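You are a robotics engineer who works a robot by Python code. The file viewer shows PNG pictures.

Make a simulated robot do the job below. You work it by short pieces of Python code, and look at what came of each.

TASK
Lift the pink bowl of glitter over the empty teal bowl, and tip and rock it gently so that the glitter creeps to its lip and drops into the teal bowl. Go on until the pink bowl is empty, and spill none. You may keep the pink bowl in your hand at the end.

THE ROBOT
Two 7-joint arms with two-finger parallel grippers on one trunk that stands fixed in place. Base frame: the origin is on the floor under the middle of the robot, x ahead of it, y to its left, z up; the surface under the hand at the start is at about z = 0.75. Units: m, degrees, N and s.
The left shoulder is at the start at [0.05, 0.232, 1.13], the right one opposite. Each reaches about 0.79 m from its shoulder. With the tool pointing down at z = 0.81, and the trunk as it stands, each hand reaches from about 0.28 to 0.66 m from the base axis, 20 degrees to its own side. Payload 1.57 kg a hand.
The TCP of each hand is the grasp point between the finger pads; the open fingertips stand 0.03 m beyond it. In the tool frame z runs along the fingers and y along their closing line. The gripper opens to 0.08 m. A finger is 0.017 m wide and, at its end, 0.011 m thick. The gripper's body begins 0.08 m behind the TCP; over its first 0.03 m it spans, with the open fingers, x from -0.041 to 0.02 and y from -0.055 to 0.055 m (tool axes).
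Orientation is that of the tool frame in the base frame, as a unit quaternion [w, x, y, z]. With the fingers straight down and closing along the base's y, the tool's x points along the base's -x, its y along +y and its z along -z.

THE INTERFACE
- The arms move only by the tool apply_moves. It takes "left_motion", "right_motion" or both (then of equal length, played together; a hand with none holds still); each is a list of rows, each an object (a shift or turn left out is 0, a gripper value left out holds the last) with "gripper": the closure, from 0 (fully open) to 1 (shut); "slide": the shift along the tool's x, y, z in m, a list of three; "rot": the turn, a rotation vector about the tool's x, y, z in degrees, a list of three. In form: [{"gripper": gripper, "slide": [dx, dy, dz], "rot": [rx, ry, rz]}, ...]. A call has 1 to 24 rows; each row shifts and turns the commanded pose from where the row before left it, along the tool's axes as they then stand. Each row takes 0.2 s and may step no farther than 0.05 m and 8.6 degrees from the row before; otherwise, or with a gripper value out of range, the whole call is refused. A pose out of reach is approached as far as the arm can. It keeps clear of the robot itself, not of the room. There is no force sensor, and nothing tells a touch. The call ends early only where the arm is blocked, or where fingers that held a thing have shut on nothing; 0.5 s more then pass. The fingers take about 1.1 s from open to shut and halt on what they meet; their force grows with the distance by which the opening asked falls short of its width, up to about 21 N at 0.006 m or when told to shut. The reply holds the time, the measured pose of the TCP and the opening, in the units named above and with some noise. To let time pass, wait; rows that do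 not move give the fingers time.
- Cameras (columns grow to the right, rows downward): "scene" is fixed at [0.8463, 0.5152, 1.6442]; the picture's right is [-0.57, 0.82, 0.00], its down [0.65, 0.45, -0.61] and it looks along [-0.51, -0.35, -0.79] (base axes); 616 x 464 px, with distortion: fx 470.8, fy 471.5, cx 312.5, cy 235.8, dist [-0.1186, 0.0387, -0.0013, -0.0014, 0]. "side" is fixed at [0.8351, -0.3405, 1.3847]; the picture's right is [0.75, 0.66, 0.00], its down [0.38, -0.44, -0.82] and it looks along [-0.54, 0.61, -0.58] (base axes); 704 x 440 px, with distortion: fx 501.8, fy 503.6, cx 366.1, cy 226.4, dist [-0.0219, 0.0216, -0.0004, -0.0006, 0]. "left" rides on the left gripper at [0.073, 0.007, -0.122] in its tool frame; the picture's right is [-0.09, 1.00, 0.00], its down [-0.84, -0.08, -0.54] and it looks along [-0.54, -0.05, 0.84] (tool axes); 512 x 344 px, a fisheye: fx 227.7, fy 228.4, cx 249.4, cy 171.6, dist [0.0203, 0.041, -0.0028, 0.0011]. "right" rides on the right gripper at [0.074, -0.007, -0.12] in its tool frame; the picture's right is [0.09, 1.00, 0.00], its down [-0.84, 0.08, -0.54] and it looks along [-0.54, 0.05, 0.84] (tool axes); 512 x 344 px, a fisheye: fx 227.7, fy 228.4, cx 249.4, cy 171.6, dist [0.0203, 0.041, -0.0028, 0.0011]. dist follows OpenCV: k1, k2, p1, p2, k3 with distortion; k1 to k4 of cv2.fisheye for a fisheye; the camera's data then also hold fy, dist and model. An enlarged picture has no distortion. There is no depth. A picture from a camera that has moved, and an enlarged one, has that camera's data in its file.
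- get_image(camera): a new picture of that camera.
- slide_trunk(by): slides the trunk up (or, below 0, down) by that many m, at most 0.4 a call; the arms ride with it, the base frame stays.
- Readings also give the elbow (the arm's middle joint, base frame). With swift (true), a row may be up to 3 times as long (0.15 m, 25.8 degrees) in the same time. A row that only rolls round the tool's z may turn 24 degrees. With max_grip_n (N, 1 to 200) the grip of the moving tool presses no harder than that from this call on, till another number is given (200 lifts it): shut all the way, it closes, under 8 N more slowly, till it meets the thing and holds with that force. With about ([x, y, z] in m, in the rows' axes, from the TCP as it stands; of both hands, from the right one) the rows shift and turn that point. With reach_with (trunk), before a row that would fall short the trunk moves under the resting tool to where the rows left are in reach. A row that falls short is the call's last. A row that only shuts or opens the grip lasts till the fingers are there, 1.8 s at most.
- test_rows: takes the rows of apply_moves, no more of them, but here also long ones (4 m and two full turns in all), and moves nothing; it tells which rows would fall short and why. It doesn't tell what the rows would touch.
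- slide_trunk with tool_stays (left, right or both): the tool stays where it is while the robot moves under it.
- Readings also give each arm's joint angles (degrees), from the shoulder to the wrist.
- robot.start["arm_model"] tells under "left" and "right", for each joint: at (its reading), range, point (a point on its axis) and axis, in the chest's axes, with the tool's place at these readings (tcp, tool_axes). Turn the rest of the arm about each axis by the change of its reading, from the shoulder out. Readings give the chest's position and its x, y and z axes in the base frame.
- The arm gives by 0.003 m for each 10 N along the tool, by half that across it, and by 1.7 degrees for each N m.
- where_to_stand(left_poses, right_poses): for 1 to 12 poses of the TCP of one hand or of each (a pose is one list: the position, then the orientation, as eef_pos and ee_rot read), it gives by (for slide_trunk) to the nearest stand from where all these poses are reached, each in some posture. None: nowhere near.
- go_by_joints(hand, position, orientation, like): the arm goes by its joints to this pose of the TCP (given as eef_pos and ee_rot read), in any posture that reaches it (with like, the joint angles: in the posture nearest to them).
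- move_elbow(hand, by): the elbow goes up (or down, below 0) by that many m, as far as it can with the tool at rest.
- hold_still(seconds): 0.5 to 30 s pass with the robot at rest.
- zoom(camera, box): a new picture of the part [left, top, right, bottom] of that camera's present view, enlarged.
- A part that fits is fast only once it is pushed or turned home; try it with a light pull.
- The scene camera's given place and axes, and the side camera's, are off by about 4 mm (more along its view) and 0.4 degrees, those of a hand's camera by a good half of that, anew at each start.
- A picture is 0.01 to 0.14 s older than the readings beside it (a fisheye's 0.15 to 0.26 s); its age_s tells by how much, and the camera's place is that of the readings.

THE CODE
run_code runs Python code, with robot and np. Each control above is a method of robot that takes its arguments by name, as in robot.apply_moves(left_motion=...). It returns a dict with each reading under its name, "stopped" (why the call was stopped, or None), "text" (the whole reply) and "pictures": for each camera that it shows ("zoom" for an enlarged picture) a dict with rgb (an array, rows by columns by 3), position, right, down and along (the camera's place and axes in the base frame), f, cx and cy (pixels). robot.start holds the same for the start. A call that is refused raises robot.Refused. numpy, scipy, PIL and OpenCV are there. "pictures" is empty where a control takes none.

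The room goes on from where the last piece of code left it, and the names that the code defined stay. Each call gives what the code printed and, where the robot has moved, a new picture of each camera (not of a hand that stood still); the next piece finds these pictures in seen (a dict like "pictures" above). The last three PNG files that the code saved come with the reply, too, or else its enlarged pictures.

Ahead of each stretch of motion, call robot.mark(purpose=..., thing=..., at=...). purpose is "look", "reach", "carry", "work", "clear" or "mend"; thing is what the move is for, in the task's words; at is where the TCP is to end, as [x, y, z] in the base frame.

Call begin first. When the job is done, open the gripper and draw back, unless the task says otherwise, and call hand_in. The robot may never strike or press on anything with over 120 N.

Request:
begin()

```text
The code runs in /workdir/runs/start0.
t: 0.0
left_eef_pos: [0.4044, 0.4005, 1.14]
left_ee_rot: [0.0, -0.002, 1.0, 0.0]
left_grip_width: 0.08
left_joint angles: [-21.3, 126.1, 34.2, 86.5, 123.1, -99.0, 16.6]
left_elbow: [0.1318, 0.4624, 1.2945]
right_eef_pos: [0.4102, 0.0078, 1.153]
right_ee_rot: [0.0, 0.0, 1.0, 0.0]
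right_grip_width: 0.0803
right_joint angles: [110.9, 4.3, -71.6, 72.1, -74.8, 114.5, -105.5]
right_elbow: [0.3211, -0.2323, 1.2413]
trunk travel left (down, up): [-0.298, 0.144]
chest position: [0.0004, -0.0004, 1.1293]
chest axes: [[1.0, 0.0, 0.0], [0.0, 1.0, 0.0], [0.0, 0.0, 1.0]]
at 0 s; pictures: scene, right, left, side
```

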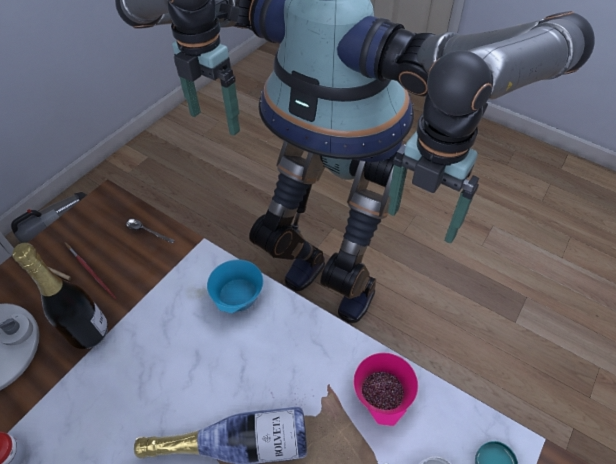

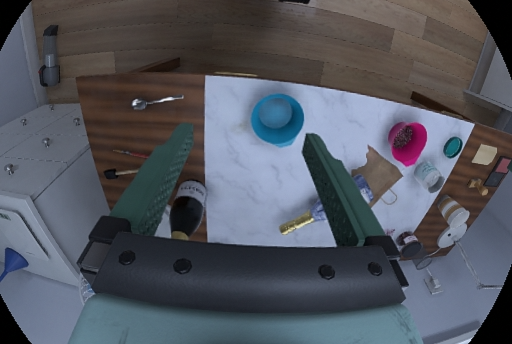

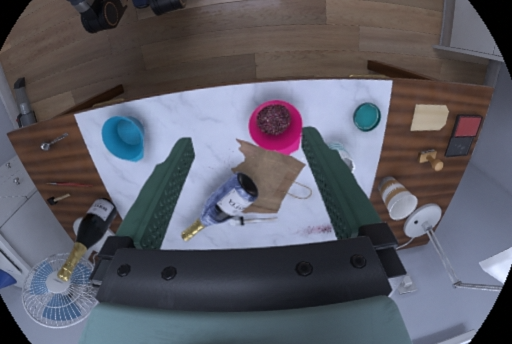

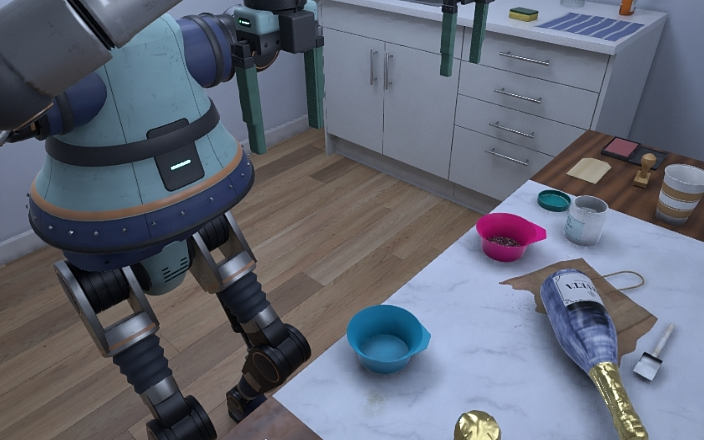

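```python
from PIL import Image
import cv2
print(robot.start.keys())
print(robot.start["arm_model"])
P=robot.start["pictures"]
for k,v in P.items(): print(k,{a:b for a,b in v.items() if a!='rgb'})
z1=robot.zoom(camera="side",box=[460,195,560,275])
z2=robot.zoom(camera="scene",box=[340,340,440,440])
z3=robot.zoom(camera="left",box=[236,90,316,170])
for z in (z1,z2,z3): print({a:(b if a!='rgb' else b.shape) for a,b in z['pictures']['zoom'].items()})
```

```text
dict_keys(['stopped', 'text', 't', 'left_eef_pos', 'left_ee_rot', 'left_grip_width', 'left_joint angles', 'left_elbow', 'right_eef_pos', 'right_ee_rot', 'right_grip_width', 'right_joint angles', 'right_elbow', 'trunk travel left (down, up)', 'chest position', 'chest axes', 'pictures', 'arm_model'])
{'left': {'at': [-21.32, 126.1, 34.24, 86.49, 123.15, -98.97, 16.62], 'range': [[-66.0, 170.0], [-23.0, 147.0], [-147.0, 147.0], [2.0, 144.0], [-164.0, 164.0], [-115.0, 115.0], [-172.0, 172.0]], 'point': [[0.05, 0.1677, 0.0], [0.05, 0.2321, 0.0], [0.0689, 0.3035, 0.0485], [0.1318, 0.4634, 0.1641], [0.2213, 0.4543, 0.1892], [0.4048, 0.3997, 0.2194], [0.4048, 0.3997, 0.1644]], 'axis': [[0.0, -1.0, 0.0], [0.9315, 0.0, -0.3636], [-0.2143, -0.808, -0.5489], [0.2812, 0.4871, -0.8268], [-0.9468, 0.2814, -0.1562], [-0.2849, -0.9586, -0.0003], [-0.0004, -0.0002, 1.0]], 'slides': [False, False, False, False, False, False, False], 'tcp': [0.4049, 0.3998, 0.0094], 'tool_axes': [[-1.0, -0.0013, -0.0004], [-0.0013, 1.0, 0.0002], [0.0004, 0.0002, -1.0]]}, 'right': {'at': [110.86, 4.3, -71.58, 72.09, -74.75, 114.47, -105.47], 'range': [[-66.0, 170.0], [-23.0, 147.0], [-147.0, 147.0], [2.0, 144.0], [-164.0, 164.0], [-115.0, 115.0], [-172.0, 172.0]], 'point': [[0.05, -0.1677, 0.0], [0.05, -0.2321, 0.0], [0.1323, -0.2387, 0.0314], [0.3235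, -0.2353, 0.111], [0.3637, -0.1625, 0.1535], [0.4107, 0.0075, 0.2338], [0.4107, 0.0075, 0.1788]], 'axis': [[0.0, -1.0, 0.0], [0.3561, 0.0, -0.9345], [0.9318, -0.075, 0.3551], [-0.36, -0.3151, 0.8782], [0.2428, 0.8772, 0.4142], [-0.9638, 0.2667, 0.0001], [-0.0001, 0.0, -1.0]], 'slides': [False, False, False, False, False, False, False], 'tcp': [0.4107, 0.0075, 0.0238], 'tool_axes': [[-1.0, 0.0, 0.0001], [0.0, 1.0, 0.0], [-0.0001, 0.0, -1.0]]}}
scene {'position': array([0.8463, 0.5152, 1.6442]), 'right': array([-0.5654,  0.8248,  0.    ]), 'down': array([ 0.6519,  0.4469, -0.6127]), 'along': array([-0.5054, -0.3464, -0.7903]), 'f': 470.8, 'cx': 312.5, 'cy': 235.8, 'fy': 471.5, 'dist': array([-0.1186,  0.0387, -0.0013, -0.0014,  0.    ]), 'model': 'radial', 'age_s': 0.026}
right {'position': array([ 0.3364, -0.0013,  1.2745]), 'right': array([-9.04e-02,  9.96e-01,  6.00e-04]), 'down': array([0.8373, 0.0756, 0.5416]), 'along': array([ 0.5393,  0.0494, -0.8406]), 'f': 227.7, 'cx': 249.4, 'cy': 171.6, 'fy': 228.4, 'dist': array([ 0.0203,  0.041 , -0.0028,  0.0011]), 'model': 'fisheye', 'age_s': 0.213}
left {'position': array([0.3324, 0.4064, 1.2606]), 'right': array([0.0907, 0.9959, 0.002 ]), 'down': array([ 0.8368, -0.0773,  0.542 ]), 'along': array([ 0.5399, -0.0476, -0.8404]), 'f': 227.7, 'cx': 249.4, 'cy': 171.6, 'fy': 228.4, 'dist': array([ 0.0203,  0.041 , -0.0028,  0.0011]), 'model': 'fisheye', 'age_s': 0.252}
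side {'position': array([ 0.8351, -0.3405,  1.3847]), 'right': array([0.7534, 0.6576, 0.    ]), 'down': array([ 0.3802, -0.4355, -0.816 ]), 'along': array([-0.5366,  0.6147, -0.5781]), 'f': 501.8, 'cx': 366.1, 'cy': 226.4, 'fy': 503.6, 'dist': array([-0.0219,  0.0216, -0.0004, -0.0006,  0.    ]), 'model': 'radial', 'age_s': 0.025}
{'position': array([ 0.8351, -0.3405,  1.3847]), 'right': array([0.7534, 0.6576, 0.    ]), 'down': array([ 0.3802, -0.4355, -0.816 ]), 'along': array([-0.5366,  0.6147, -0.5781]), 'f': 2772.7, 'cx': -445.5, 'cy': 173.0, 'age_s': 0.025, 'rgb': (442, 704, 3)}
{'position': array([0.8463, 0.5152, 1.6442]), 'right': array([-0.5654,  0.8248,  0.    ]), 'down': array([ 0.6519,  0.4469, -0.6127]), 'along': array([-0.5054, -0.3464, -0.7903]), 'f': 2051.2, 'cx': -39.9, 'cy': -456.7, 'age_s': 0.026, 'rgb': (462, 616, 3)}
{'position': array([0.3324, 0.4064, 1.2606]), 'right': array([0.0907, 0.9959, 0.002 ]), 'down': array([ 0.8368, -0.0773,  0.542 ]), 'along': array([ 0.5399, -0.0476, -0.8404]), 'f': 1364.3, 'cx': 84.2, 'cy': 521.3, 'age_s': 0.252, 'rgb': (512, 512, 3)}
at 0 s; pictures: 002_zoom.png, 003_zoom.png, 004_zoom.png
```

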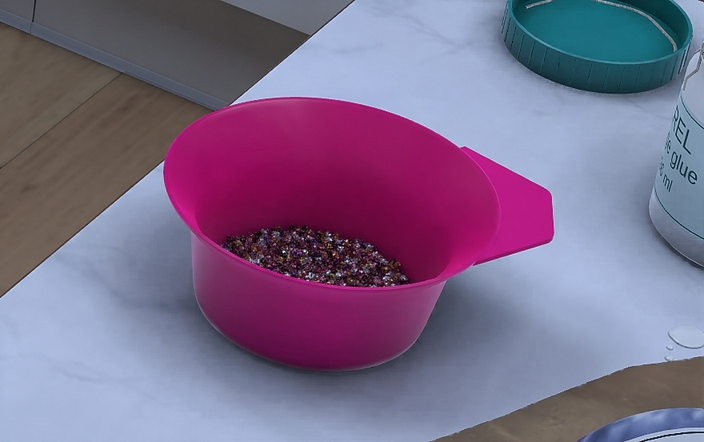

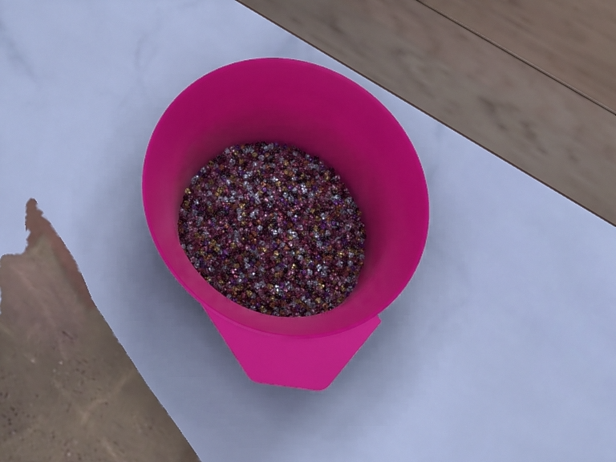

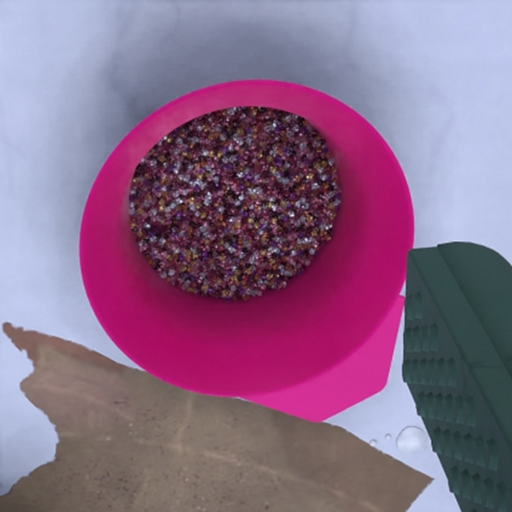

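```python
Z={'ps':z1['pictures']['zoom'],'pc':z2['pictures']['zoom'],'pl':z3['pictures']['zoom']}
Z['ts']=robot.zoom(camera="side",box=[330,290,450,390])['pictures']['zoom']
Z['tc']=robot.zoom(camera="scene",box=[190,245,280,330])['pictures']['zoom']
Z['tr']=robot.zoom(camera="right",box=[237,80,317,160])['pictures']['zoom']
```

```text
at 0 s; pictures: 005_zoom.png, 006_zoom.png, 007_zoom.png
```

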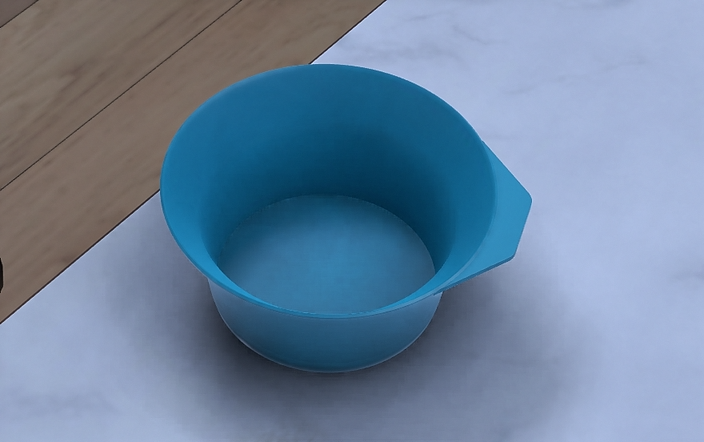

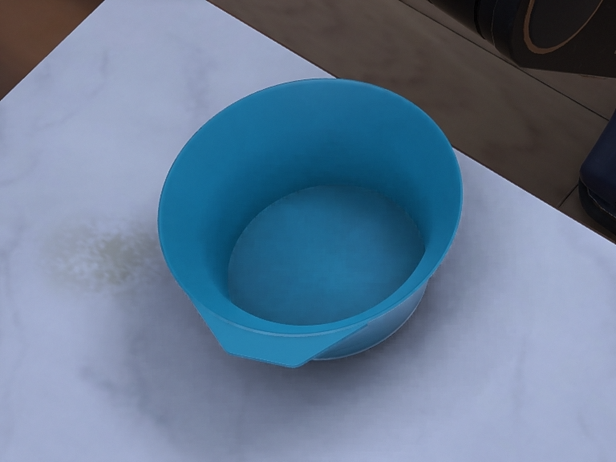

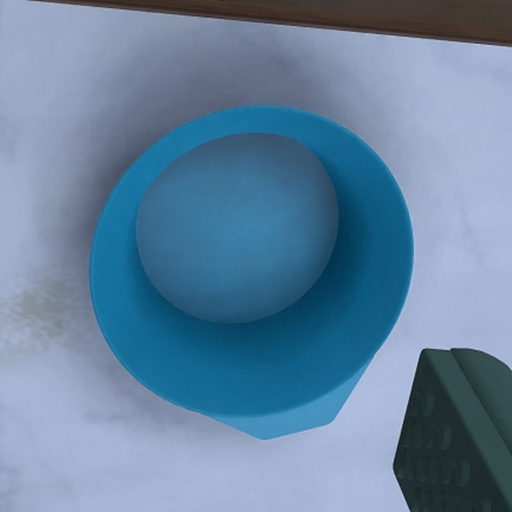

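```python
from scipy.optimize import least_squares
from scipy.spatial.transform import Rotation as Rot
def ray(c,uv):
    uv=np.atleast_2d(np.array(uv,float))
    if 'dist' in c:
        K=np.array([[c['f'],0,c['cx']],[0,c['fy'],c['cy']],[0,0,1]])
        if c['model']=='fisheye': n=cv2.fisheye.undistortPoints(uv[:,None,:],K,np.array(c['dist'],float))[:,0]
        else: n=cv2.undistortPoints(uv[:,None,:],K,np.array(c['dist'],float))[:,0]
    else: n=(uv-[c['cx'],c['cy']])/c['f']
    d=n[:,:1]*c['right']+n[:,1:]*c['down']+c['along']
    return d/np.linalg.norm(d,axis=1,keepdims=True)
def onz(c,uv,z):
    d=ray(c,uv); t=(z-c['position'][2])/d[:,2]
    return c['position']+d*t[:,None]
def proj(c,X):
    X=np.atleast_2d(X)-c['position']
    Y=np.stack([X@c['right'],X@c['down'],X@c['along']],1)
    if 'dist' in c:
        K=np.array([[c['f'],0,c['cx']],[0,c['fy'],c['cy']],[0,0,1]])
        if c['model']=='fisheye': return cv2.fisheye.projectPoints(Y[:,None,:],np.zeros(3),np.zeros(3),K,np.array(c['dist'],float))[0][:,0]
        return cv2.projectPoints(Y[:,None,:],np.zeros(3),np.zeros(3),K,np.array(c['dist'],float))[0][:,0]
    return Y[:,:2]/Y[:,2:]*c['f']+[c['cx'],c['cy']]
def tri(obs):
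    A=np.zeros((3,3));b=np.zeros(3)
    for c,uv in obs:
        d=ray(c,uv)[0];M=np.eye(3)-np.outer(d,d);A+=M;b+=M@c['position']
    X=np.linalg.solve(A,b)
    res=[np.linalg.norm(np.cross(X-c['position'],ray(c,uv)[0])) for c,uv in obs]
    return X,np.round(res,4)
np.set_printoptions(precision=4,suppress=True)
print('pink tab A',tri([(Z['ps'],(553,240)),(Z['pc'],(250,381)),(Z['pl'],(319,422))]))
print('pink tab B',tri([(Z['ps'],(551,191)),(Z['pc'],(325,391)),(Z['pl'],(387,385))]))
print('pink tab root B',tri([(Z['ps'],(465,147)),(Z['pc'],(381,320)),(Z['pl'],(405,296))]))
print('teal tab A',tri([(Z['ts'],(515,256)),(Z['tc'],(226,352)),(Z['tr'],(264,440))]))
print('teal tab B',tri([(Z['ts'],(532,199)),(Z['tc'],(297,367)),(Z['tr'],(333,423))]))
def mask(c,col):
    h=cv2.cvtColor(c['rgb'],cv2.COLOR_RGB2HSV).astype(int)
    if col=='p': m=(h[...,0]>150)&(h[...,0]<175)&(h[...,1]>110)
    else: m=(h[...,0]>92)&(h[...,0]<106)&(h[...,1]>130)
    m=m.astype(np.uint8)
    cs,_=cv2.findContours(m,cv2.RETR_EXTERNAL,cv2.CHAIN_APPROX_NONE)
    return max(cs,key=cv2.contourArea)[:,0].astype(float)
C={k:mask(Z[k],k[0]) for k in Z}
def topview(c,center,z,half=0.09,n=450):
    # rows: +x downward, cols: +y rightward
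    g=np.linspace(-half,half,n)
    X,Y=np.meshgrid(center[0]+g,center[1]+g,indexing='ij')
    uv=proj(c,np.stack([X.ravel(),Y.ravel(),np.full(n*n,z)],1)).reshape(n,n,2).astype(np.float32)
    return cv2.remap(c['rgb'],uv[...,0],uv[...,1],cv2.INTER_LINEAR)
```

```text
pink tab A (array([0.5881, 0.4751, 0.8048]), array([0.0013, 0.0021, 0.0018]))
pink tab B (array([0.5749, 0.501 , 0.8053]), array([0.0012, 0.0023, 0.0023]))
pink tab root B (array([0.5389, 0.5063, 0.8058]), array([0.0008, 0.0024, 0.0024]))
teal tab A (array([0.5702, 0.0974, 0.8016]), array([0.004 , 0.0014, 0.0045]))
teal tab B (array([0.56  , 0.1231, 0.8012]), array([0.0036, 0.0015, 0.0042]))
at 0 s; pictures: none, as the robot has not moved
```

```python
ims=[[topview(Z[k],[0.515,0.455],0.805) for k in('ps','pc','pl')],[topview(Z[k],[0.505,0.085],0.802) for k in('ts','tc','tr')]]
im=np.vstack([np.hstack(r) for r in ims])
for i in range(0,1350,25):
    im[:,i]=(im[:,i]*0.8).astype(np.uint8)
for i in range(0,900,25):
    im[i,:]=(im[i,:]*0.8).astype(np.uint8)
Image.fromarray(im).save('top.png')
```

```text
at 0 s; pictures: top.png
```

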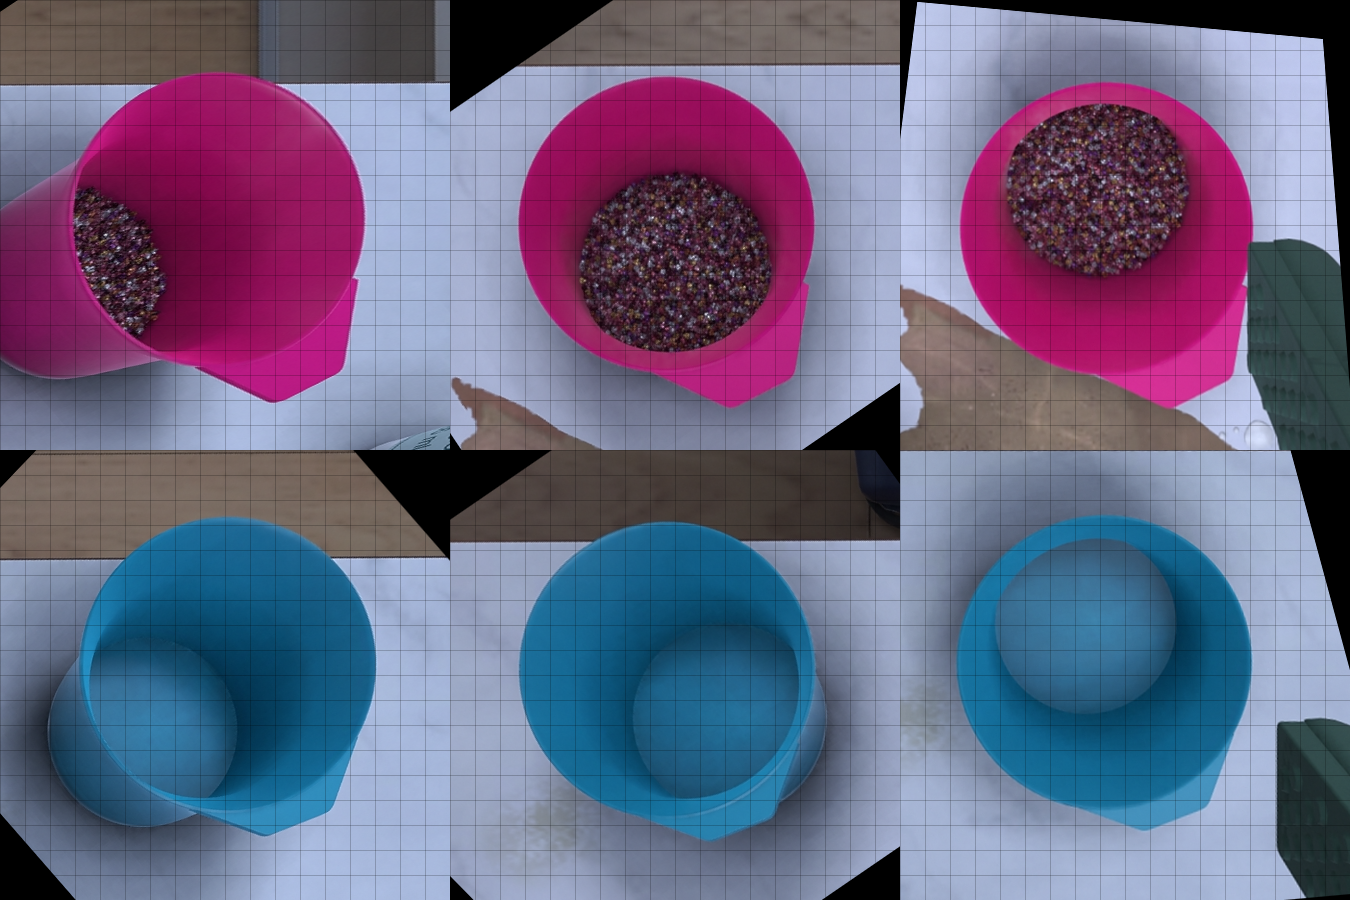

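```python
def rimfit(k,z,c0):
    p=onz(Z[k],C[k],z)[:,:2]
    x=np.array([*c0,0.059])
    for th in (0.006,0.003,0.0015,0.001):
        r=np.linalg.norm(p-x[:2],axis=1)-x[2]
        s=abs(r)<th
        x=least_squares(lambda x:np.linalg.norm(p[s]-x[:2],axis=1)-x[2],x,loss='soft_l1',f_scale=0.0005).x
    return x,s.mean()
for z in (0.802,0.805,0.808):
    print(z)
    for k,c0 in (('ps',(.512,.452)),('pc',(.5146,.4514)),('pl',(.516,.4475)),('ts',(.502,.084)),('tc',(.503,.083)),('tr',(.4998,.0766))):
        print(' ',k,*rimfit(k,z,c0))
# profile: largest radius at each z whose circle stays in the silhouette
for k,c0 in (('ps',(.512,.452)),('ts',(.502,.084))):
    cc=rimfit(k,0.805,c0)[0]
    cont=C[k].astype(np.float32)
    a=np.linspace(0,2*np.pi,120)
    out=[]
    for z in np.arange(0.745,0.808,0.003):
        for r in np.arange(0.062,0.02,-0.0003):
            uv=proj(Z[k],np.stack([cc[0]+r*np.cos(a),cc[1]+r*np.sin(a),np.full(120,z)],1))
            if all(cv2.pointPolygonTest(cont,(float(u),float(v)),True)>-1 for u,v in uv): break
        out.append((round(z,3),round(r,4)))
    print(k,[(float(a),float(b)) for a,b in out])
robot.zoom(camera="side",box=[215,20,345,170]);robot.zoom(camera="scene",box=[370,130,500,255])
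```

```text
0.802
  ps [0.5116 0.4555 0.0596] 0.4371807967313585
  pc [0.5138 0.4514 0.0594] 0.7444051825677267
  pl [0.5176 0.4478 0.059 ] 0.75177304964539
  ts [0.5016 0.086  0.0594] 0.5483193277310925
  tc [0.5032 0.082  0.0592] 0.7282352941176471
  tr [0.5    0.0766 0.059 ] 0.8127705627705628
0.805
  ps [0.5132 0.4514 0.0593] 0.4371807967313585
  pc [0.515  0.4516 0.0592] 0.7444051825677267
  pl [0.5164 0.4475 0.0586] 0.75177304964539
  ts [0.5033 0.0838 0.0591] 0.5483193277310925
  tc [0.5044 0.0835 0.059 ] 0.7282352941176471
  tr [0.4989 0.0761 0.0586] 0.8127705627705628
0.808
  ps [0.5149 0.4473 0.0589] 0.4371807967313585
  pc [0.5161 0.4519 0.0589] 0.7444051825677267
  pl [0.5152 0.4472 0.0582] 0.75177304964539
  ts [0.505  0.0816 0.0588] 0.5483193277310925
  tc [0.5056 0.0851 0.0588] 0.7282352941176471
  tr [0.4979 0.0756 0.0583] 0.8127705627705628
ps [(0.745, 0.0284), (0.748, 0.0323), (0.751, 0.0359), (0.754, 0.0389), (0.757, 0.0389), (0.76, 0.0392), (0.763, 0.0392), (0.766, 0.0395), (0.769, 0.0395), (0.772, 0.0398), (0.775, 0.0404), (0.778, 0.0413), (0.781, 0.0425), (0.784, 0.044), (0.787, 0.0458), (0.79, 0.0479), (0.793, 0.0503), (0.796, 0.0524), (0.799, 0.0548), (0.802, 0.0572), (0.805, 0.059), (0.808, 0.0551)]
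ts [(0.745, 0.0326), (0.748, 0.0335), (0.751, 0.0335), (0.754, 0.0338), (0.757, 0.0353), (0.76, 0.0356), (0.763, 0.0362), (0.766, 0.0371), (0.769, 0.0383), (0.772, 0.0398), (0.775, 0.0413), (0.778, 0.0428), (0.781, 0.0446), (0.784, 0.0464), (0.787, 0.0482), (0.79, 0.0497), (0.793, 0.0518), (0.796, 0.0539), (0.799, 0.0554), (0.802, 0.0572), (0.805, 0.059), (0.808, 0.0563)]
at 0 s; pictures: 008_zoom.png, 009_zoom.png
```

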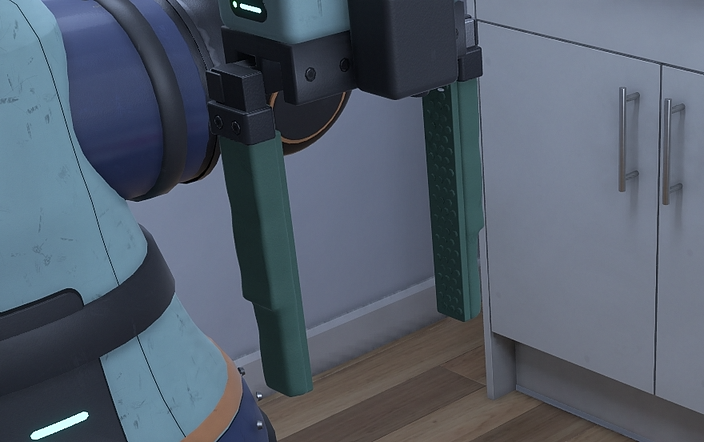

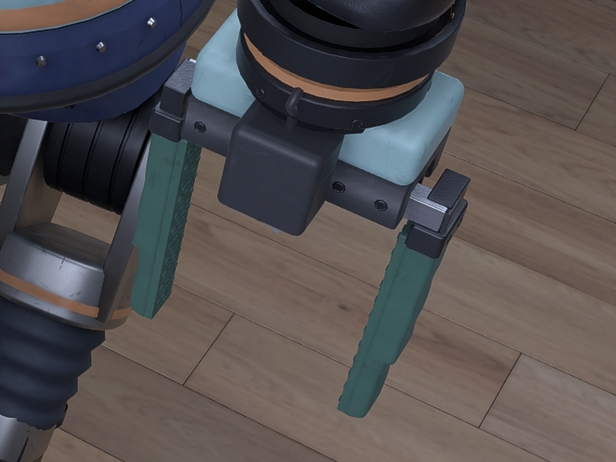

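```python
def overlay(c,curves,s=2,cols=None):
    im=cv2.resize(c['rgb'],None,fx=s,fy=s,interpolation=cv2.INTER_CUBIC).copy()
    for i,X in enumerate(curves):
        uv=(proj(c,X)+0.5)*s-0.5
        for u,v in uv:
            if abs(u)<1e4 and abs(v)<1e4: cv2.circle(im,(int(round(u)),int(round(v))),1,(255,255,0) if cols is None else cols[i],-1)
    return im
a=np.linspace(0,2*np.pi,90)
circ=lambda c,r,z:np.stack([c[0]+r*np.cos(a),c[1]+r*np.sin(a),np.full(len(a),z)],1)
# silhouette rays -> closest approach to the axis
def sil(k,cc,uv):
    c=Z[k];d=ray(c,uv)[0];o=c['position']
    t=((np.array(cc)-o[:2])@d[:2])/(d[:2]@d[:2]);p=o+t*d
    return np.linalg.norm(p[:2]-cc),p[2]
for uv in [(191,235),(191,260),(192,285),(196,302),(446,283),(437,303),(427,324),(418,340)]:
    print(uv,np.array(sil('ps',(0.5132,0.4514),uv)))
im=cv2.resize(Z['ps']['rgb'][70:400,140:580],None,fx=3,fy=3,interpolation=cv2.INTER_CUBIC)
Image.fromarray((255*(im/255.)**0.7).astype(np.uint8)).save('a.png')
prof=[(0.750,0.038),(0.753,0.0405),(0.765,0.0425),(0.78,0.0455),(0.79,0.049),(0.805,0.0592)]
Image.fromarray(overlay(Z['ps'],[circ((0.5132,0.4514),r,z) for z,r in prof])).save('b.png')
Image.fromarray(overlay(Z['ts'],[circ((0.5033,0.0838),r,z) for z,r in prof])).save('c.png')
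```

```text
(191, 235) [0.0454 0.7752]
(191, 260) [0.0439 0.7639]
(192, 285) [0.0421 0.7525]
(196, 302) [0.0396 0.7449]
(446, 283) [0.0458 0.7757]
(437, 303) [0.0444 0.7661]
(427, 324) [0.0427 0.7559]
(418, 340) [0.0409 0.7478]
at 0 s; pictures: a.png, b.png, c.png
```

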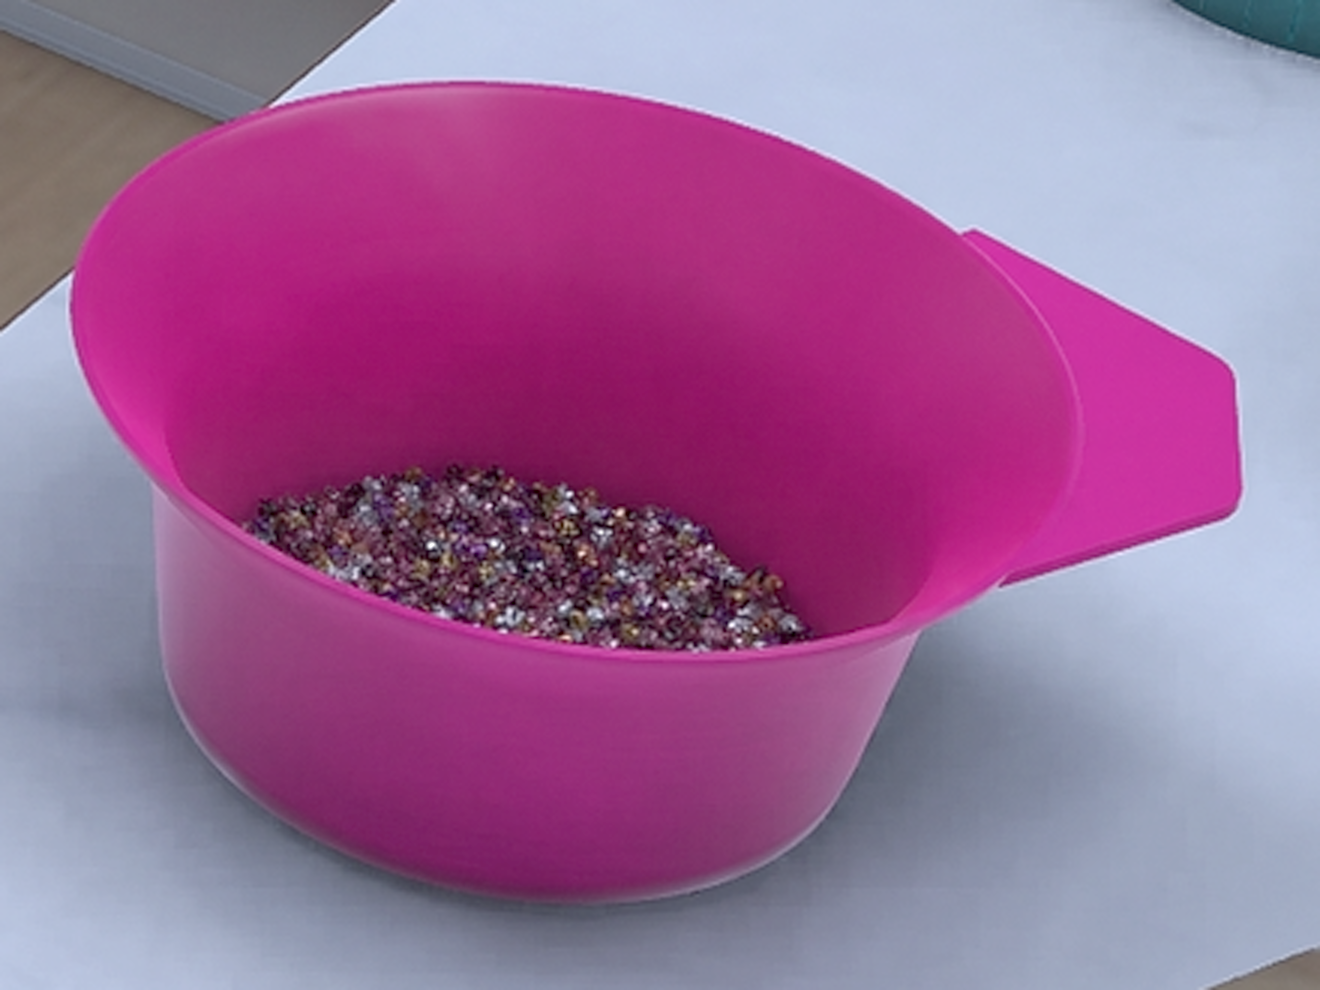

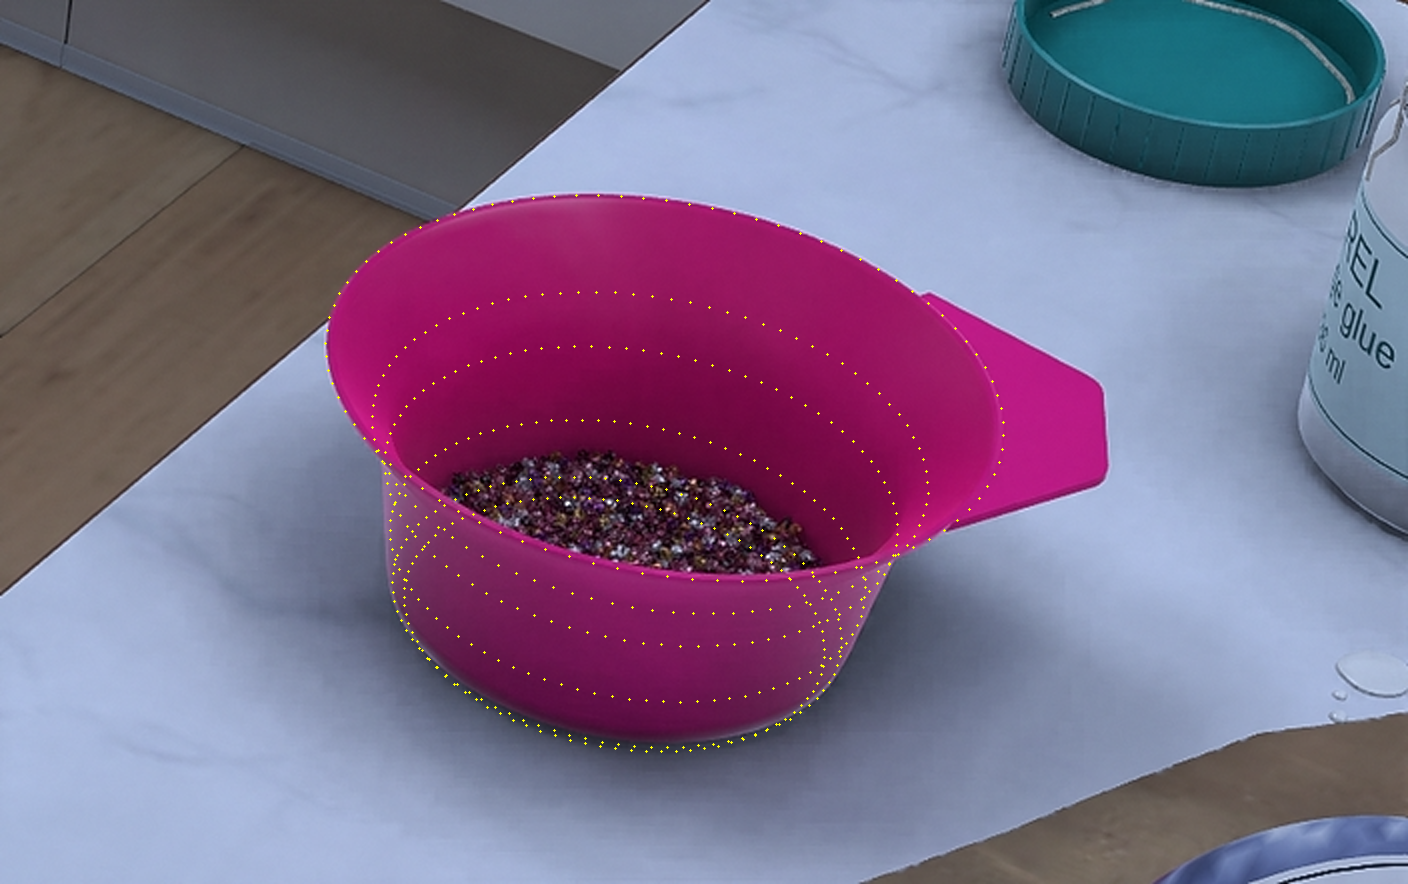

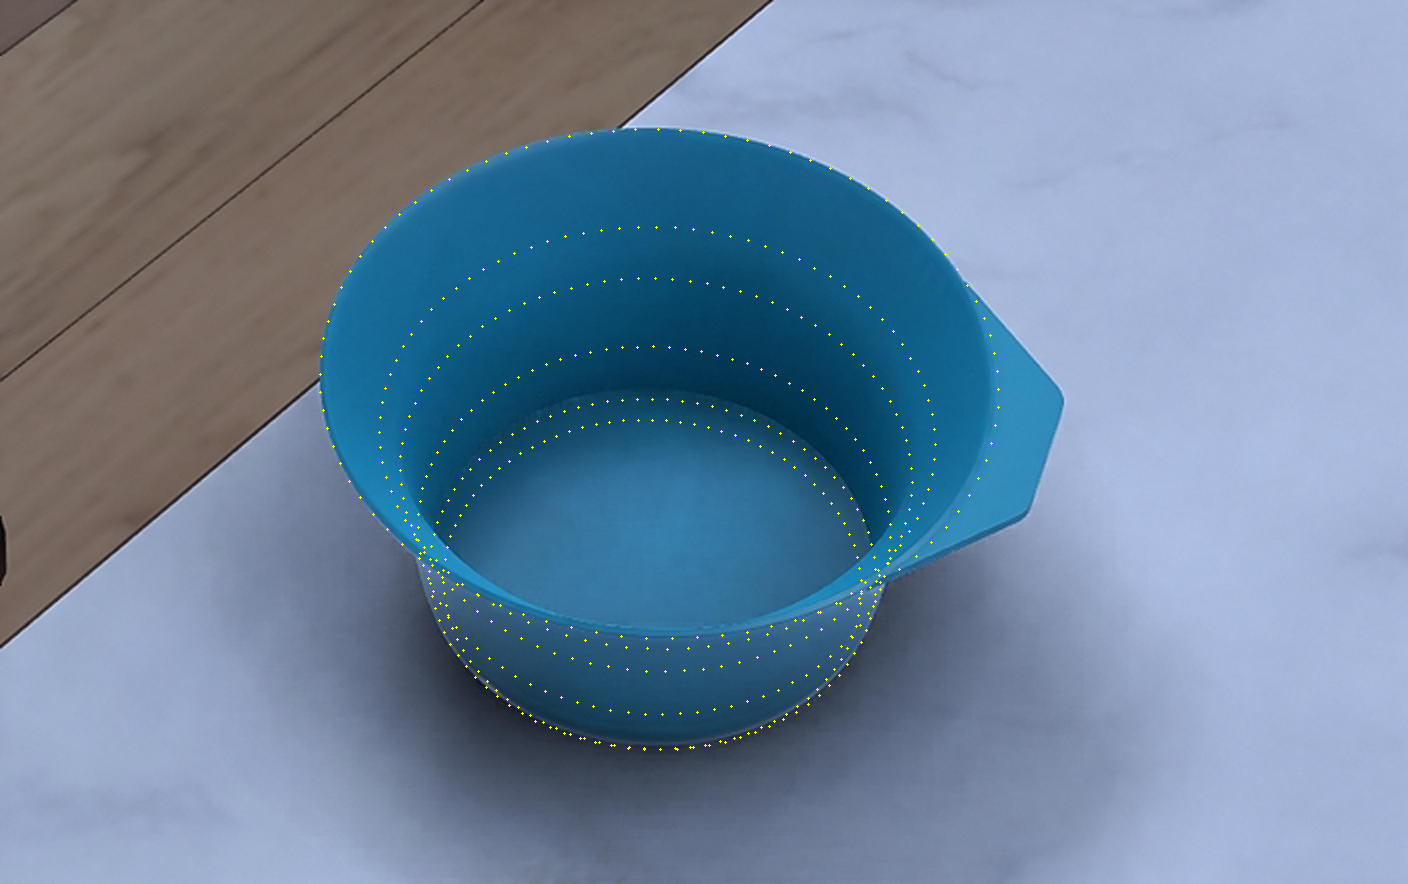

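```python
def T_(p,R):
    T=np.eye(4);T[:3,:3]=R;T[:3,3]=p;return T
def q2R(q): return Rot.from_quat([q[1],q[2],q[3],q[0]]).as_matrix()
def R2q(R):
    q=Rot.from_matrix(R).as_quat();return [q[3],q[0],q[1],q[2]]
def pose(r,h='left'): return T_(r[h+'_eef_pos'],q2R(r[h+'_ee_rot']))
def rv(v): return Rot.from_rotvec(np.radians(np.array(v,float))).as_matrix()
def u(a): return np.array([np.cos(np.radians(a)),np.sin(np.radians(a)),0])
ez=np.array([0,0,1.]);inv=np.linalg.inv
def rows_of(T0,Ts,g=None):
    rows=[]
    for i,T in enumerate(Ts):
        D=inv(T0)@T
        r={'slide':[float(x) for x in D[:3,3]],'rot':[float(x) for x in np.degrees(Rot.from_matrix(D[:3,:3]).as_rotvec())]}
        if g is not None: r['gripper']=float(g[i] if np.ndim(g) else g)
        rows.append(r);T0=T
    return rows
def lerp(A,B,s):
    return T_(A[:3,3]*(1-s)+B[:3,3]*s,A[:3,:3]@Rot.from_rotvec(s*Rot.from_matrix(A[:3,:3].T@B[:3,:3]).as_rotvec()).as_matrix())
def ease(n):
    s=np.arange(1,n+1)/n;return s*s*(3-2*s)
def grasp_in_bowl(phi,lean=25.5,r=0.0547,z=-0.004):
    c,s=np.cos(np.radians(lean)),np.sin(np.radians(lean))
    tz=-c*ez-s*u(phi);ty=-c*u(phi)+s*ez
    return T_(r*u(phi)+z*ez,np.stack([np.cross(ty,tz),ty,tz],1))
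PINK=np.array([0.515,0.450,0.805]);TEAL=np.array([0.503,0.081,0.805])
PHI=-105;LIP=105;ALPHA=90
G=grasp_in_bowl(PHI)
B0=T_(PINK,np.eye(3))
def bowl_pour(th,lip,roll=0):
    R=rv(np.cross(ez,u(ALPHA))*th)@rv(ez*(ALPHA-LIP+roll))
    return T_(np.array(lip)-R@(0.059*u(LIP-roll)),R)
TL=pose(robot.start);TR=pose(robot.start,'right')
Tg=B0@G;Tpre=Tg@T_([0,0,-0.075],np.eye(3))
way=[Tpre,Tg,T_(PINK+0.08*ez,np.eye(3))@G,bowl_pour(0,TEAL+[0,0.04,0.08])@G]
for th,dy,dz in((30,0.005,0.055),(60,-0.015,0.028),(80,-0.018,0.012),(100,-0.018,0.005),(120,-0.015,0.003),(140,-0.012,0.01)):
    way.append(bowl_pour(th,TEAL+[0,dy,dz])@G)
for T in way: print(T[:3,3],'wrist',(T@[0,0,-0.21,1])[:3],'cam',(T@[0.073,0.007,-0.122,1])[:3])
print(robot.test_rows(left_motion=rows_of(TL,way))['text'])
TR1=T_([0.38,-0.28,1.16],rv([0,0,-25])@TR[:3,:3])
print(robot.test_rows(left_motion=rows_of(TL,way),right_motion=rows_of(TR,[TR1]*len(way)))['text'])
```

```text
[0.4925 0.366  0.8687] wrist [0.4691 0.2786 1.0582] cam [0.41   0.3402 0.9818]
[0.5008 0.3972 0.801 ] wrist [0.4774 0.3098 0.9905] cam [0.4184 0.3714 0.9141]
[0.5008 0.3972 0.881 ] wrist [0.4774 0.3098 1.0705] cam [0.4184 0.3714 0.9941]
[0.4757 0.0146 0.881 ] wrist [ 0.4304 -0.0637  1.0705] cam [0.3893 0.0111 0.9941]
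[ 0.4757 -0.0081  0.9097] wrist [0.4304 0.0188 1.113 ] cam [0.3893 0.0454 1.0095]
[0.4757 0.0094 0.9231] wrist [0.4304 0.1344 1.0857] cam [0.3893 0.1056 0.9827]
[0.4757 0.0406 0.9211] wrist [0.4304 0.2137 1.0311] cam [0.3893 0.1514 0.9442]
[0.4757 0.0775 0.9155] wrist [0.4304 0.2778 0.9596] cam [0.3893 0.1896 0.8993]
[0.4757 0.1157 0.9021] wrist [0.4304 0.319  0.8752] cam [0.3893 0.2155 0.8486]
[0.4757 0.1479 0.8864] wrist [0.4304 0.3297 0.7916] cam [0.3893 0.2233 0.802 ]
left hand would fall short: row 2, 4, 5, 6, 7, 8, 9, 10 (row 2: joint 1, 2 at its end (1 is at the shoulder); short by 0.026 m and 0.0 degrees; another posture of the arm reaches the last pose; with reach_with the robot looks for a place from which the rows are in reach)
left hand would fall short: row 2, 4, 5, 6, 7, 8, 9, 10 (row 2: joint 1, 2 at its end (1 is at the shoulder); short by 0.026 m and 0.0 degrees; another posture of the arm reaches the last pose; with reach_with the robot looks for a place from which the rows are in reach)
at 0 s; pictures: scene, side
```

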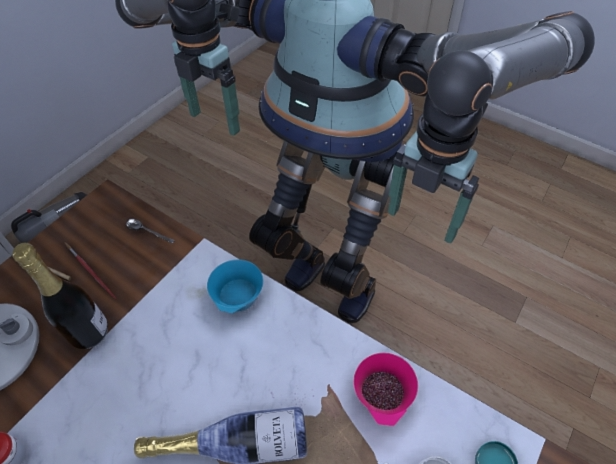

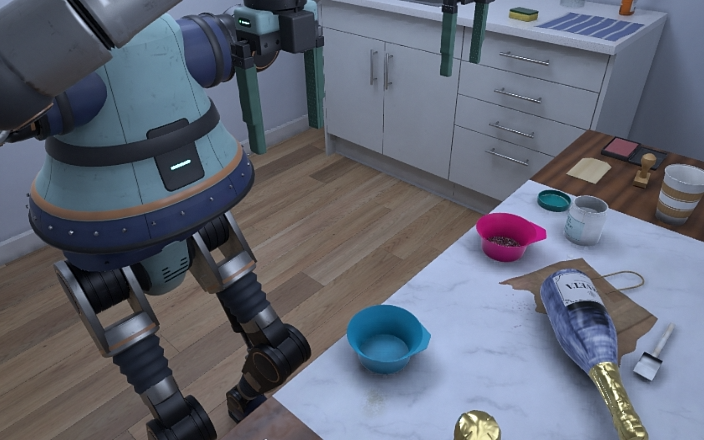

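```python
AM=robot.start['arm_model'];CH=np.array(robot.start['chest position'])
def fk(q,h='left',ch=None,pts=False):
    m=AM[h];T=T_(CH if ch is None else ch,np.eye(3));PP=[]
    for i in range(7):
        p=np.array(m['point'][i]);ax=np.array(m['axis'][i]);ax=ax/np.linalg.norm(ax)
        PP.append((T@[*p,1])[:3])
        R=rv(ax*(q[i]-m['at'][i]));T=T@T_(p-R@p,R)
    T=T@T_(m['tcp'],np.array(m['tool_axes']).T)
    return (T,np.array(PP)) if pts else T
RG=np.array(AM['left']['range'])
def ik(T,q0,h='left',ch=None,w=1e-5,wc=0.001):
    mid=RG.mean(1);hw=(RG[:,1]-RG[:,0])/2
    def f(q):
        F=fk(q,h,ch)
        return np.r_[F[:3,3]-T[:3,3],0.2*Rot.from_matrix(F[:3,:3].T@T[:3,:3]).as_rotvec(),w*(q-q0),wc*((q-mid)/hw)**3]
    s=least_squares(f,np.clip(q0,RG[:,0]+.1,RG[:,1]-.1),bounds=(RG[:,0],RG[:,1]),max_nfev=60)
    return s.x,np.linalg.norm(s.fun[:6])
np.set_printoptions(precision=3,suppress=True,linewidth=160)
for q0 in ([90,30,-70,70,70,-70,0],[90,30,-70,70,-110,70,170],[90,30,-70,70,-70,70,-170]):
    q=np.array(q0,float);print()
    for T in way:
        q,e=ik(T,q);print(np.round(q),round(e,4),fk(q,pts=True)[1][3])
print(robot.where_to_stand(left_poses=[[*map(float,T[:3,3]),*map(float,R2q(T[:3,:3]))] for T in way])['text'])
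```

```text
[ 84.  52. -95.  93.  63. -93.  28.] 0.0 [0.246 0.451 1.106]
[ 75.  51. -95.  85.  58. -83.  25.] 0.0 [0.243 0.449 1.077]
[ 86.  54. -95.  90.  64. -91.  23.] 0.0 [0.238 0.459 1.114]
[  90.   -2. -102.   75.   76.  -97.   47.] 0.0 [0.344 0.203 1.128]
[ 89.  15. -92.  91.  79. -78.  50.] 0.0 [0.34  0.29  1.124]
[ 75.  35. -79. 102.  82. -56.  41.] 0.0 [0.295 0.385 1.066]
[ 56.  44. -64. 103.  97. -44.  19.] 0.0 [0.239 0.425 1.011]
[ 29.  39. -35.  96. 114. -51.  -9.] 0.0 [0.178 0.41  0.932]
[ 17.  25. -13.  81. 124. -69. -25.] 0.0 [0.146 0.35  0.877]
[ 17.  13.  -1.  62. 131. -87. -34.] 0.0 [0.155 0.298 0.862]

[  38.   31.  -21.   93. -164.  115.  172.] 0.0173 [0.221 0.379 0.938]
[  34.   32.  -22.   84. -164.  105.  172.] 0.0109 [0.208 0.383 0.931]
[  41.   34.  -22.   90. -163.  115.  172.] 0.0059 [0.226 0.39  0.953]
[  58.  -11.  -43.   62. -164.  115.  172.] 0.0867 [0.3   0.162 0.988]
[  40.  -13.  -19.   90. -164.  115.  172.] 0.0579 [0.25  0.16  0.924]
[  31.  -23.    1.  102. -164.  114.  172.] 0.0066 [0.208 0.117 0.907]
[  27.  -19.   13.  103. -143.  111.  172.] 0.0 [0.194 0.138 0.889]
[  21.   -8.   16.   96. -113.  100.  172.] 0.0 [0.174 0.198 0.863]
[ 15.  12.   2.  81. -72.  80. 161.] 0.0 [0.146 0.296 0.858]
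[ 18.  19. -10.  62. -39.  83. 142.] 0.0 [0.155 0.322 0.869]

[  92.   51. -107.   93. -112.   87. -149.] 0.0 [0.251 0.448 1.132]
[  85.   50. -110.   85. -116.   77. -152.] 0.0 [0.253 0.445 1.105]
[  96.   53. -109.   90. -110.   85. -155.] 0.0 [0.242 0.456 1.142]
[  95.   -3. -108.   75.  -98.   92. -132.] 0.0 [0.343 0.197 1.147]
[  94.   15.  -98.   91.  -97.   73. -129.] 0.0 [0.34  0.288 1.147]
[  82.   36.  -88.  102.  -94.   50. -138.] 0.0 [0.298 0.388 1.094]
[  59.   46.  -68.  103.  -81.   41. -161.] 0.0 [0.242 0.429 1.022]
[  21.   25.  -15.  101.  -90.   66. -172.] 0.0226 [0.163 0.352 0.884]
[  13.    7.    9.   97.  -90.   83. -172.] 0.0612 [0.138 0.269 0.85 ]
[  19.  -12.   38.   86.  -90.  105. -172.] 0.0832 [0.158 0.182 0.859]
by: None
at 0 s; pictures: scene, side
```

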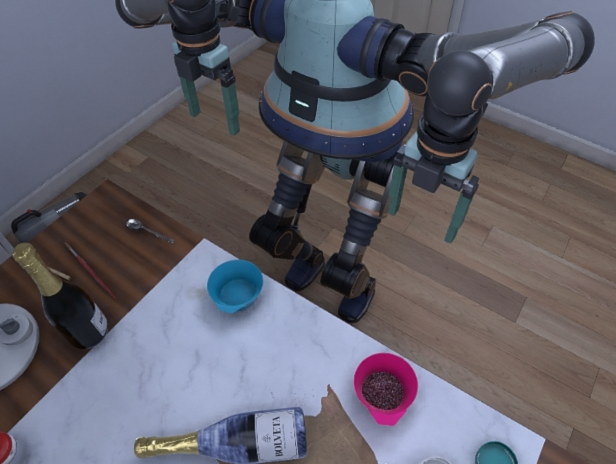

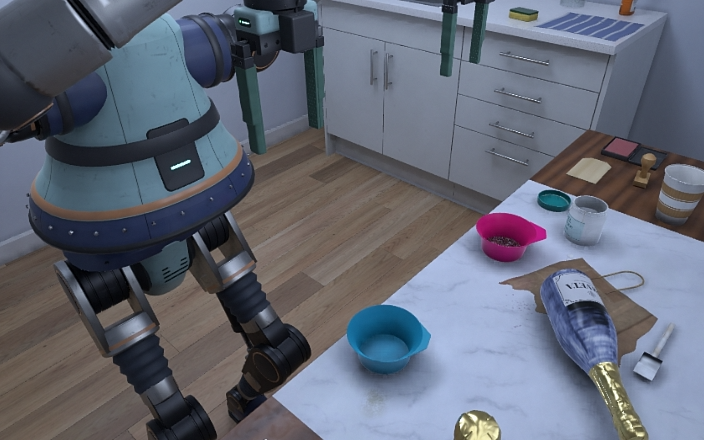

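```python
pl=lambda T:[*map(float,T[:3,3]),*map(float,R2q(T[:3,:3]))]
for i,T in enumerate(way): print(i,robot.where_to_stand(left_poses=[pl(T)])['text'])
qpre,_=ik(Tpre,np.array([84,52,-95,93,63,-93,28.]))
q0=np.array(AM['left']['at'])
for s in np.linspace(0,1,9):
    T,PP=fk(q0+(qpre-q0)*s,pts=True);print(T[:3,3],T[:3,2],PP[3])
print('table edge',onz(P['scene'],[(205,239),(544,437)],0.752))
print('jar top',tri([(P['side'],(590,205)),(P['left'],(340,157))]))
print('bottle',onz(P['scene'],[(303,408),(305,457),(137,447),(240,412)],0.795))
print(robot.test_rows(right_motion=rows_of(TR,[TR1]))['text'])
```

```text
0 by: 0.0
1 by: 0.0
2 by: 0.0
3 by: 0.0
4 by: 0.1
5 by: 0.0
6 by: 0.0
7 by: 0.0
8 by: 0.0
9 by: -0.1
[0.405 0.399 1.139] [ 0.  0. -1.] [0.132 0.463 1.293]
[0.373 0.485 1.108] [ 0.021  0.009 -1.   ] [0.088 0.492 1.264]
[0.344 0.534 1.051] [ 0.004 -0.019 -1.   ] [0.062 0.512 1.22 ]
[0.332 0.547 0.983] [-0.035 -0.061 -0.998] [0.057 0.524 1.17 ]
[0.342 0.527 0.918] [-0.08  -0.08  -0.994] [0.073 0.526 1.125]
[0.369 0.487 0.871] [-0.115 -0.047 -0.992] [0.108 0.519 1.092]
[0.406 0.439 0.846] [-0.11   0.055 -0.992] [0.155 0.503 1.077]
[0.448 0.396 0.846] [-0.038  0.219 -0.975] [0.204 0.48  1.085]
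[0.492 0.366 0.869] [ 0.111  0.416 -0.903] [0.248 0.451 1.113]
table edge [[ 0.43  -0.083  0.752]
 [ 0.423  0.751  0.752]]
jar top (array([0.607, 0.604, 0.821]), array([0.013, 0.013]))
bottle [[0.636 0.351 0.795]
 [0.704 0.403 0.795]
 [0.86  0.154 0.795]
 [0.707 0.262 0.795]]
every row is in reach
at 0 s; pictures: scene, side
```

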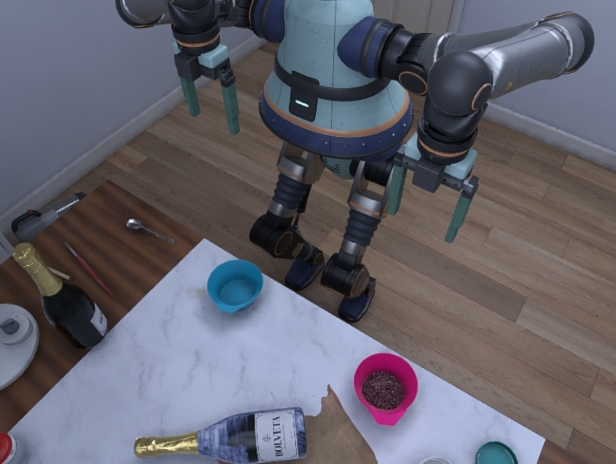

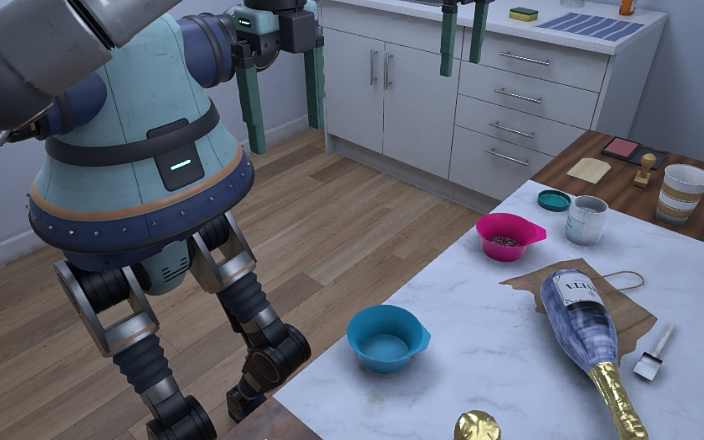

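```python
Tp=lerp(TL,Tg,0.8);Tp[:3,3]=Tg[:3,3]+0.045*u(PHI)+0.13*ez
qp,e=ik(Tp,qpre);print(qp,e)
zs=[fk(q0+(qp-q0)*s)[2,3] for s in np.linspace(0,1,21)];print(min(zs))
assert min(zs)>0.885
robot.mark(purpose="reach",thing="pink bowl",at=[*map(float,Tg[:3,3])])
r=robot.go_by_joints(hand="left",position=pl(Tp)[:3],orientation=pl(Tp)[3:],like=[*map(float,qp)])
print(r['text']);print(Tp);print(pose(r))
```

```text
[ 96.757  52.538 -99.602  93.948  75.714 -94.99   28.947] 2.9883110475207734e-06
0.8936262284397718
t: 4.4
left_eef_pos: [0.4893, 0.3538, 0.9312]
left_ee_rot: [0.024, 0.102, 0.979, 0.176]
left_grip_width: 0.08
left_joint angles: [94.5, 52.8, -96.2, 94.1, 74.2, -96.5, 28.5]
left_elbow: [0.2443, 0.4545, 1.1419]
right_eef_pos: [0.4102, 0.0079, 1.1533]
right_ee_rot: [0.0, 0.0, 1.0, 0.0]
right_grip_width: 0.0803
right_joint angles: [111.2, 4.2, -71.7, 71.8, -74.5, 114.5, -105.6]
right_elbow: [0.3229, -0.2346, 1.2433]
trunk travel left (down, up): [-0.298, 0.144]
chest position: [-0.0007, 0.0013, 1.129]
chest axes: [[1.0, 0.0, 0.0], [0.0, 1.0, 0.0], [0.0, 0.0, 1.0]]
[[-0.978  0.191  0.081  0.489]
 [ 0.208  0.917  0.339  0.354]
 [-0.009  0.349 -0.937  0.931]
 [ 0.     0.     0.     1.   ]]
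[[-0.978  0.191  0.083  0.489]
 [ 0.208  0.917  0.34   0.354]
 [-0.011  0.349 -0.937  0.931]
 [ 0.     0.     0.     1.   ]]
at 4 s; pictures: scene, left, side
```

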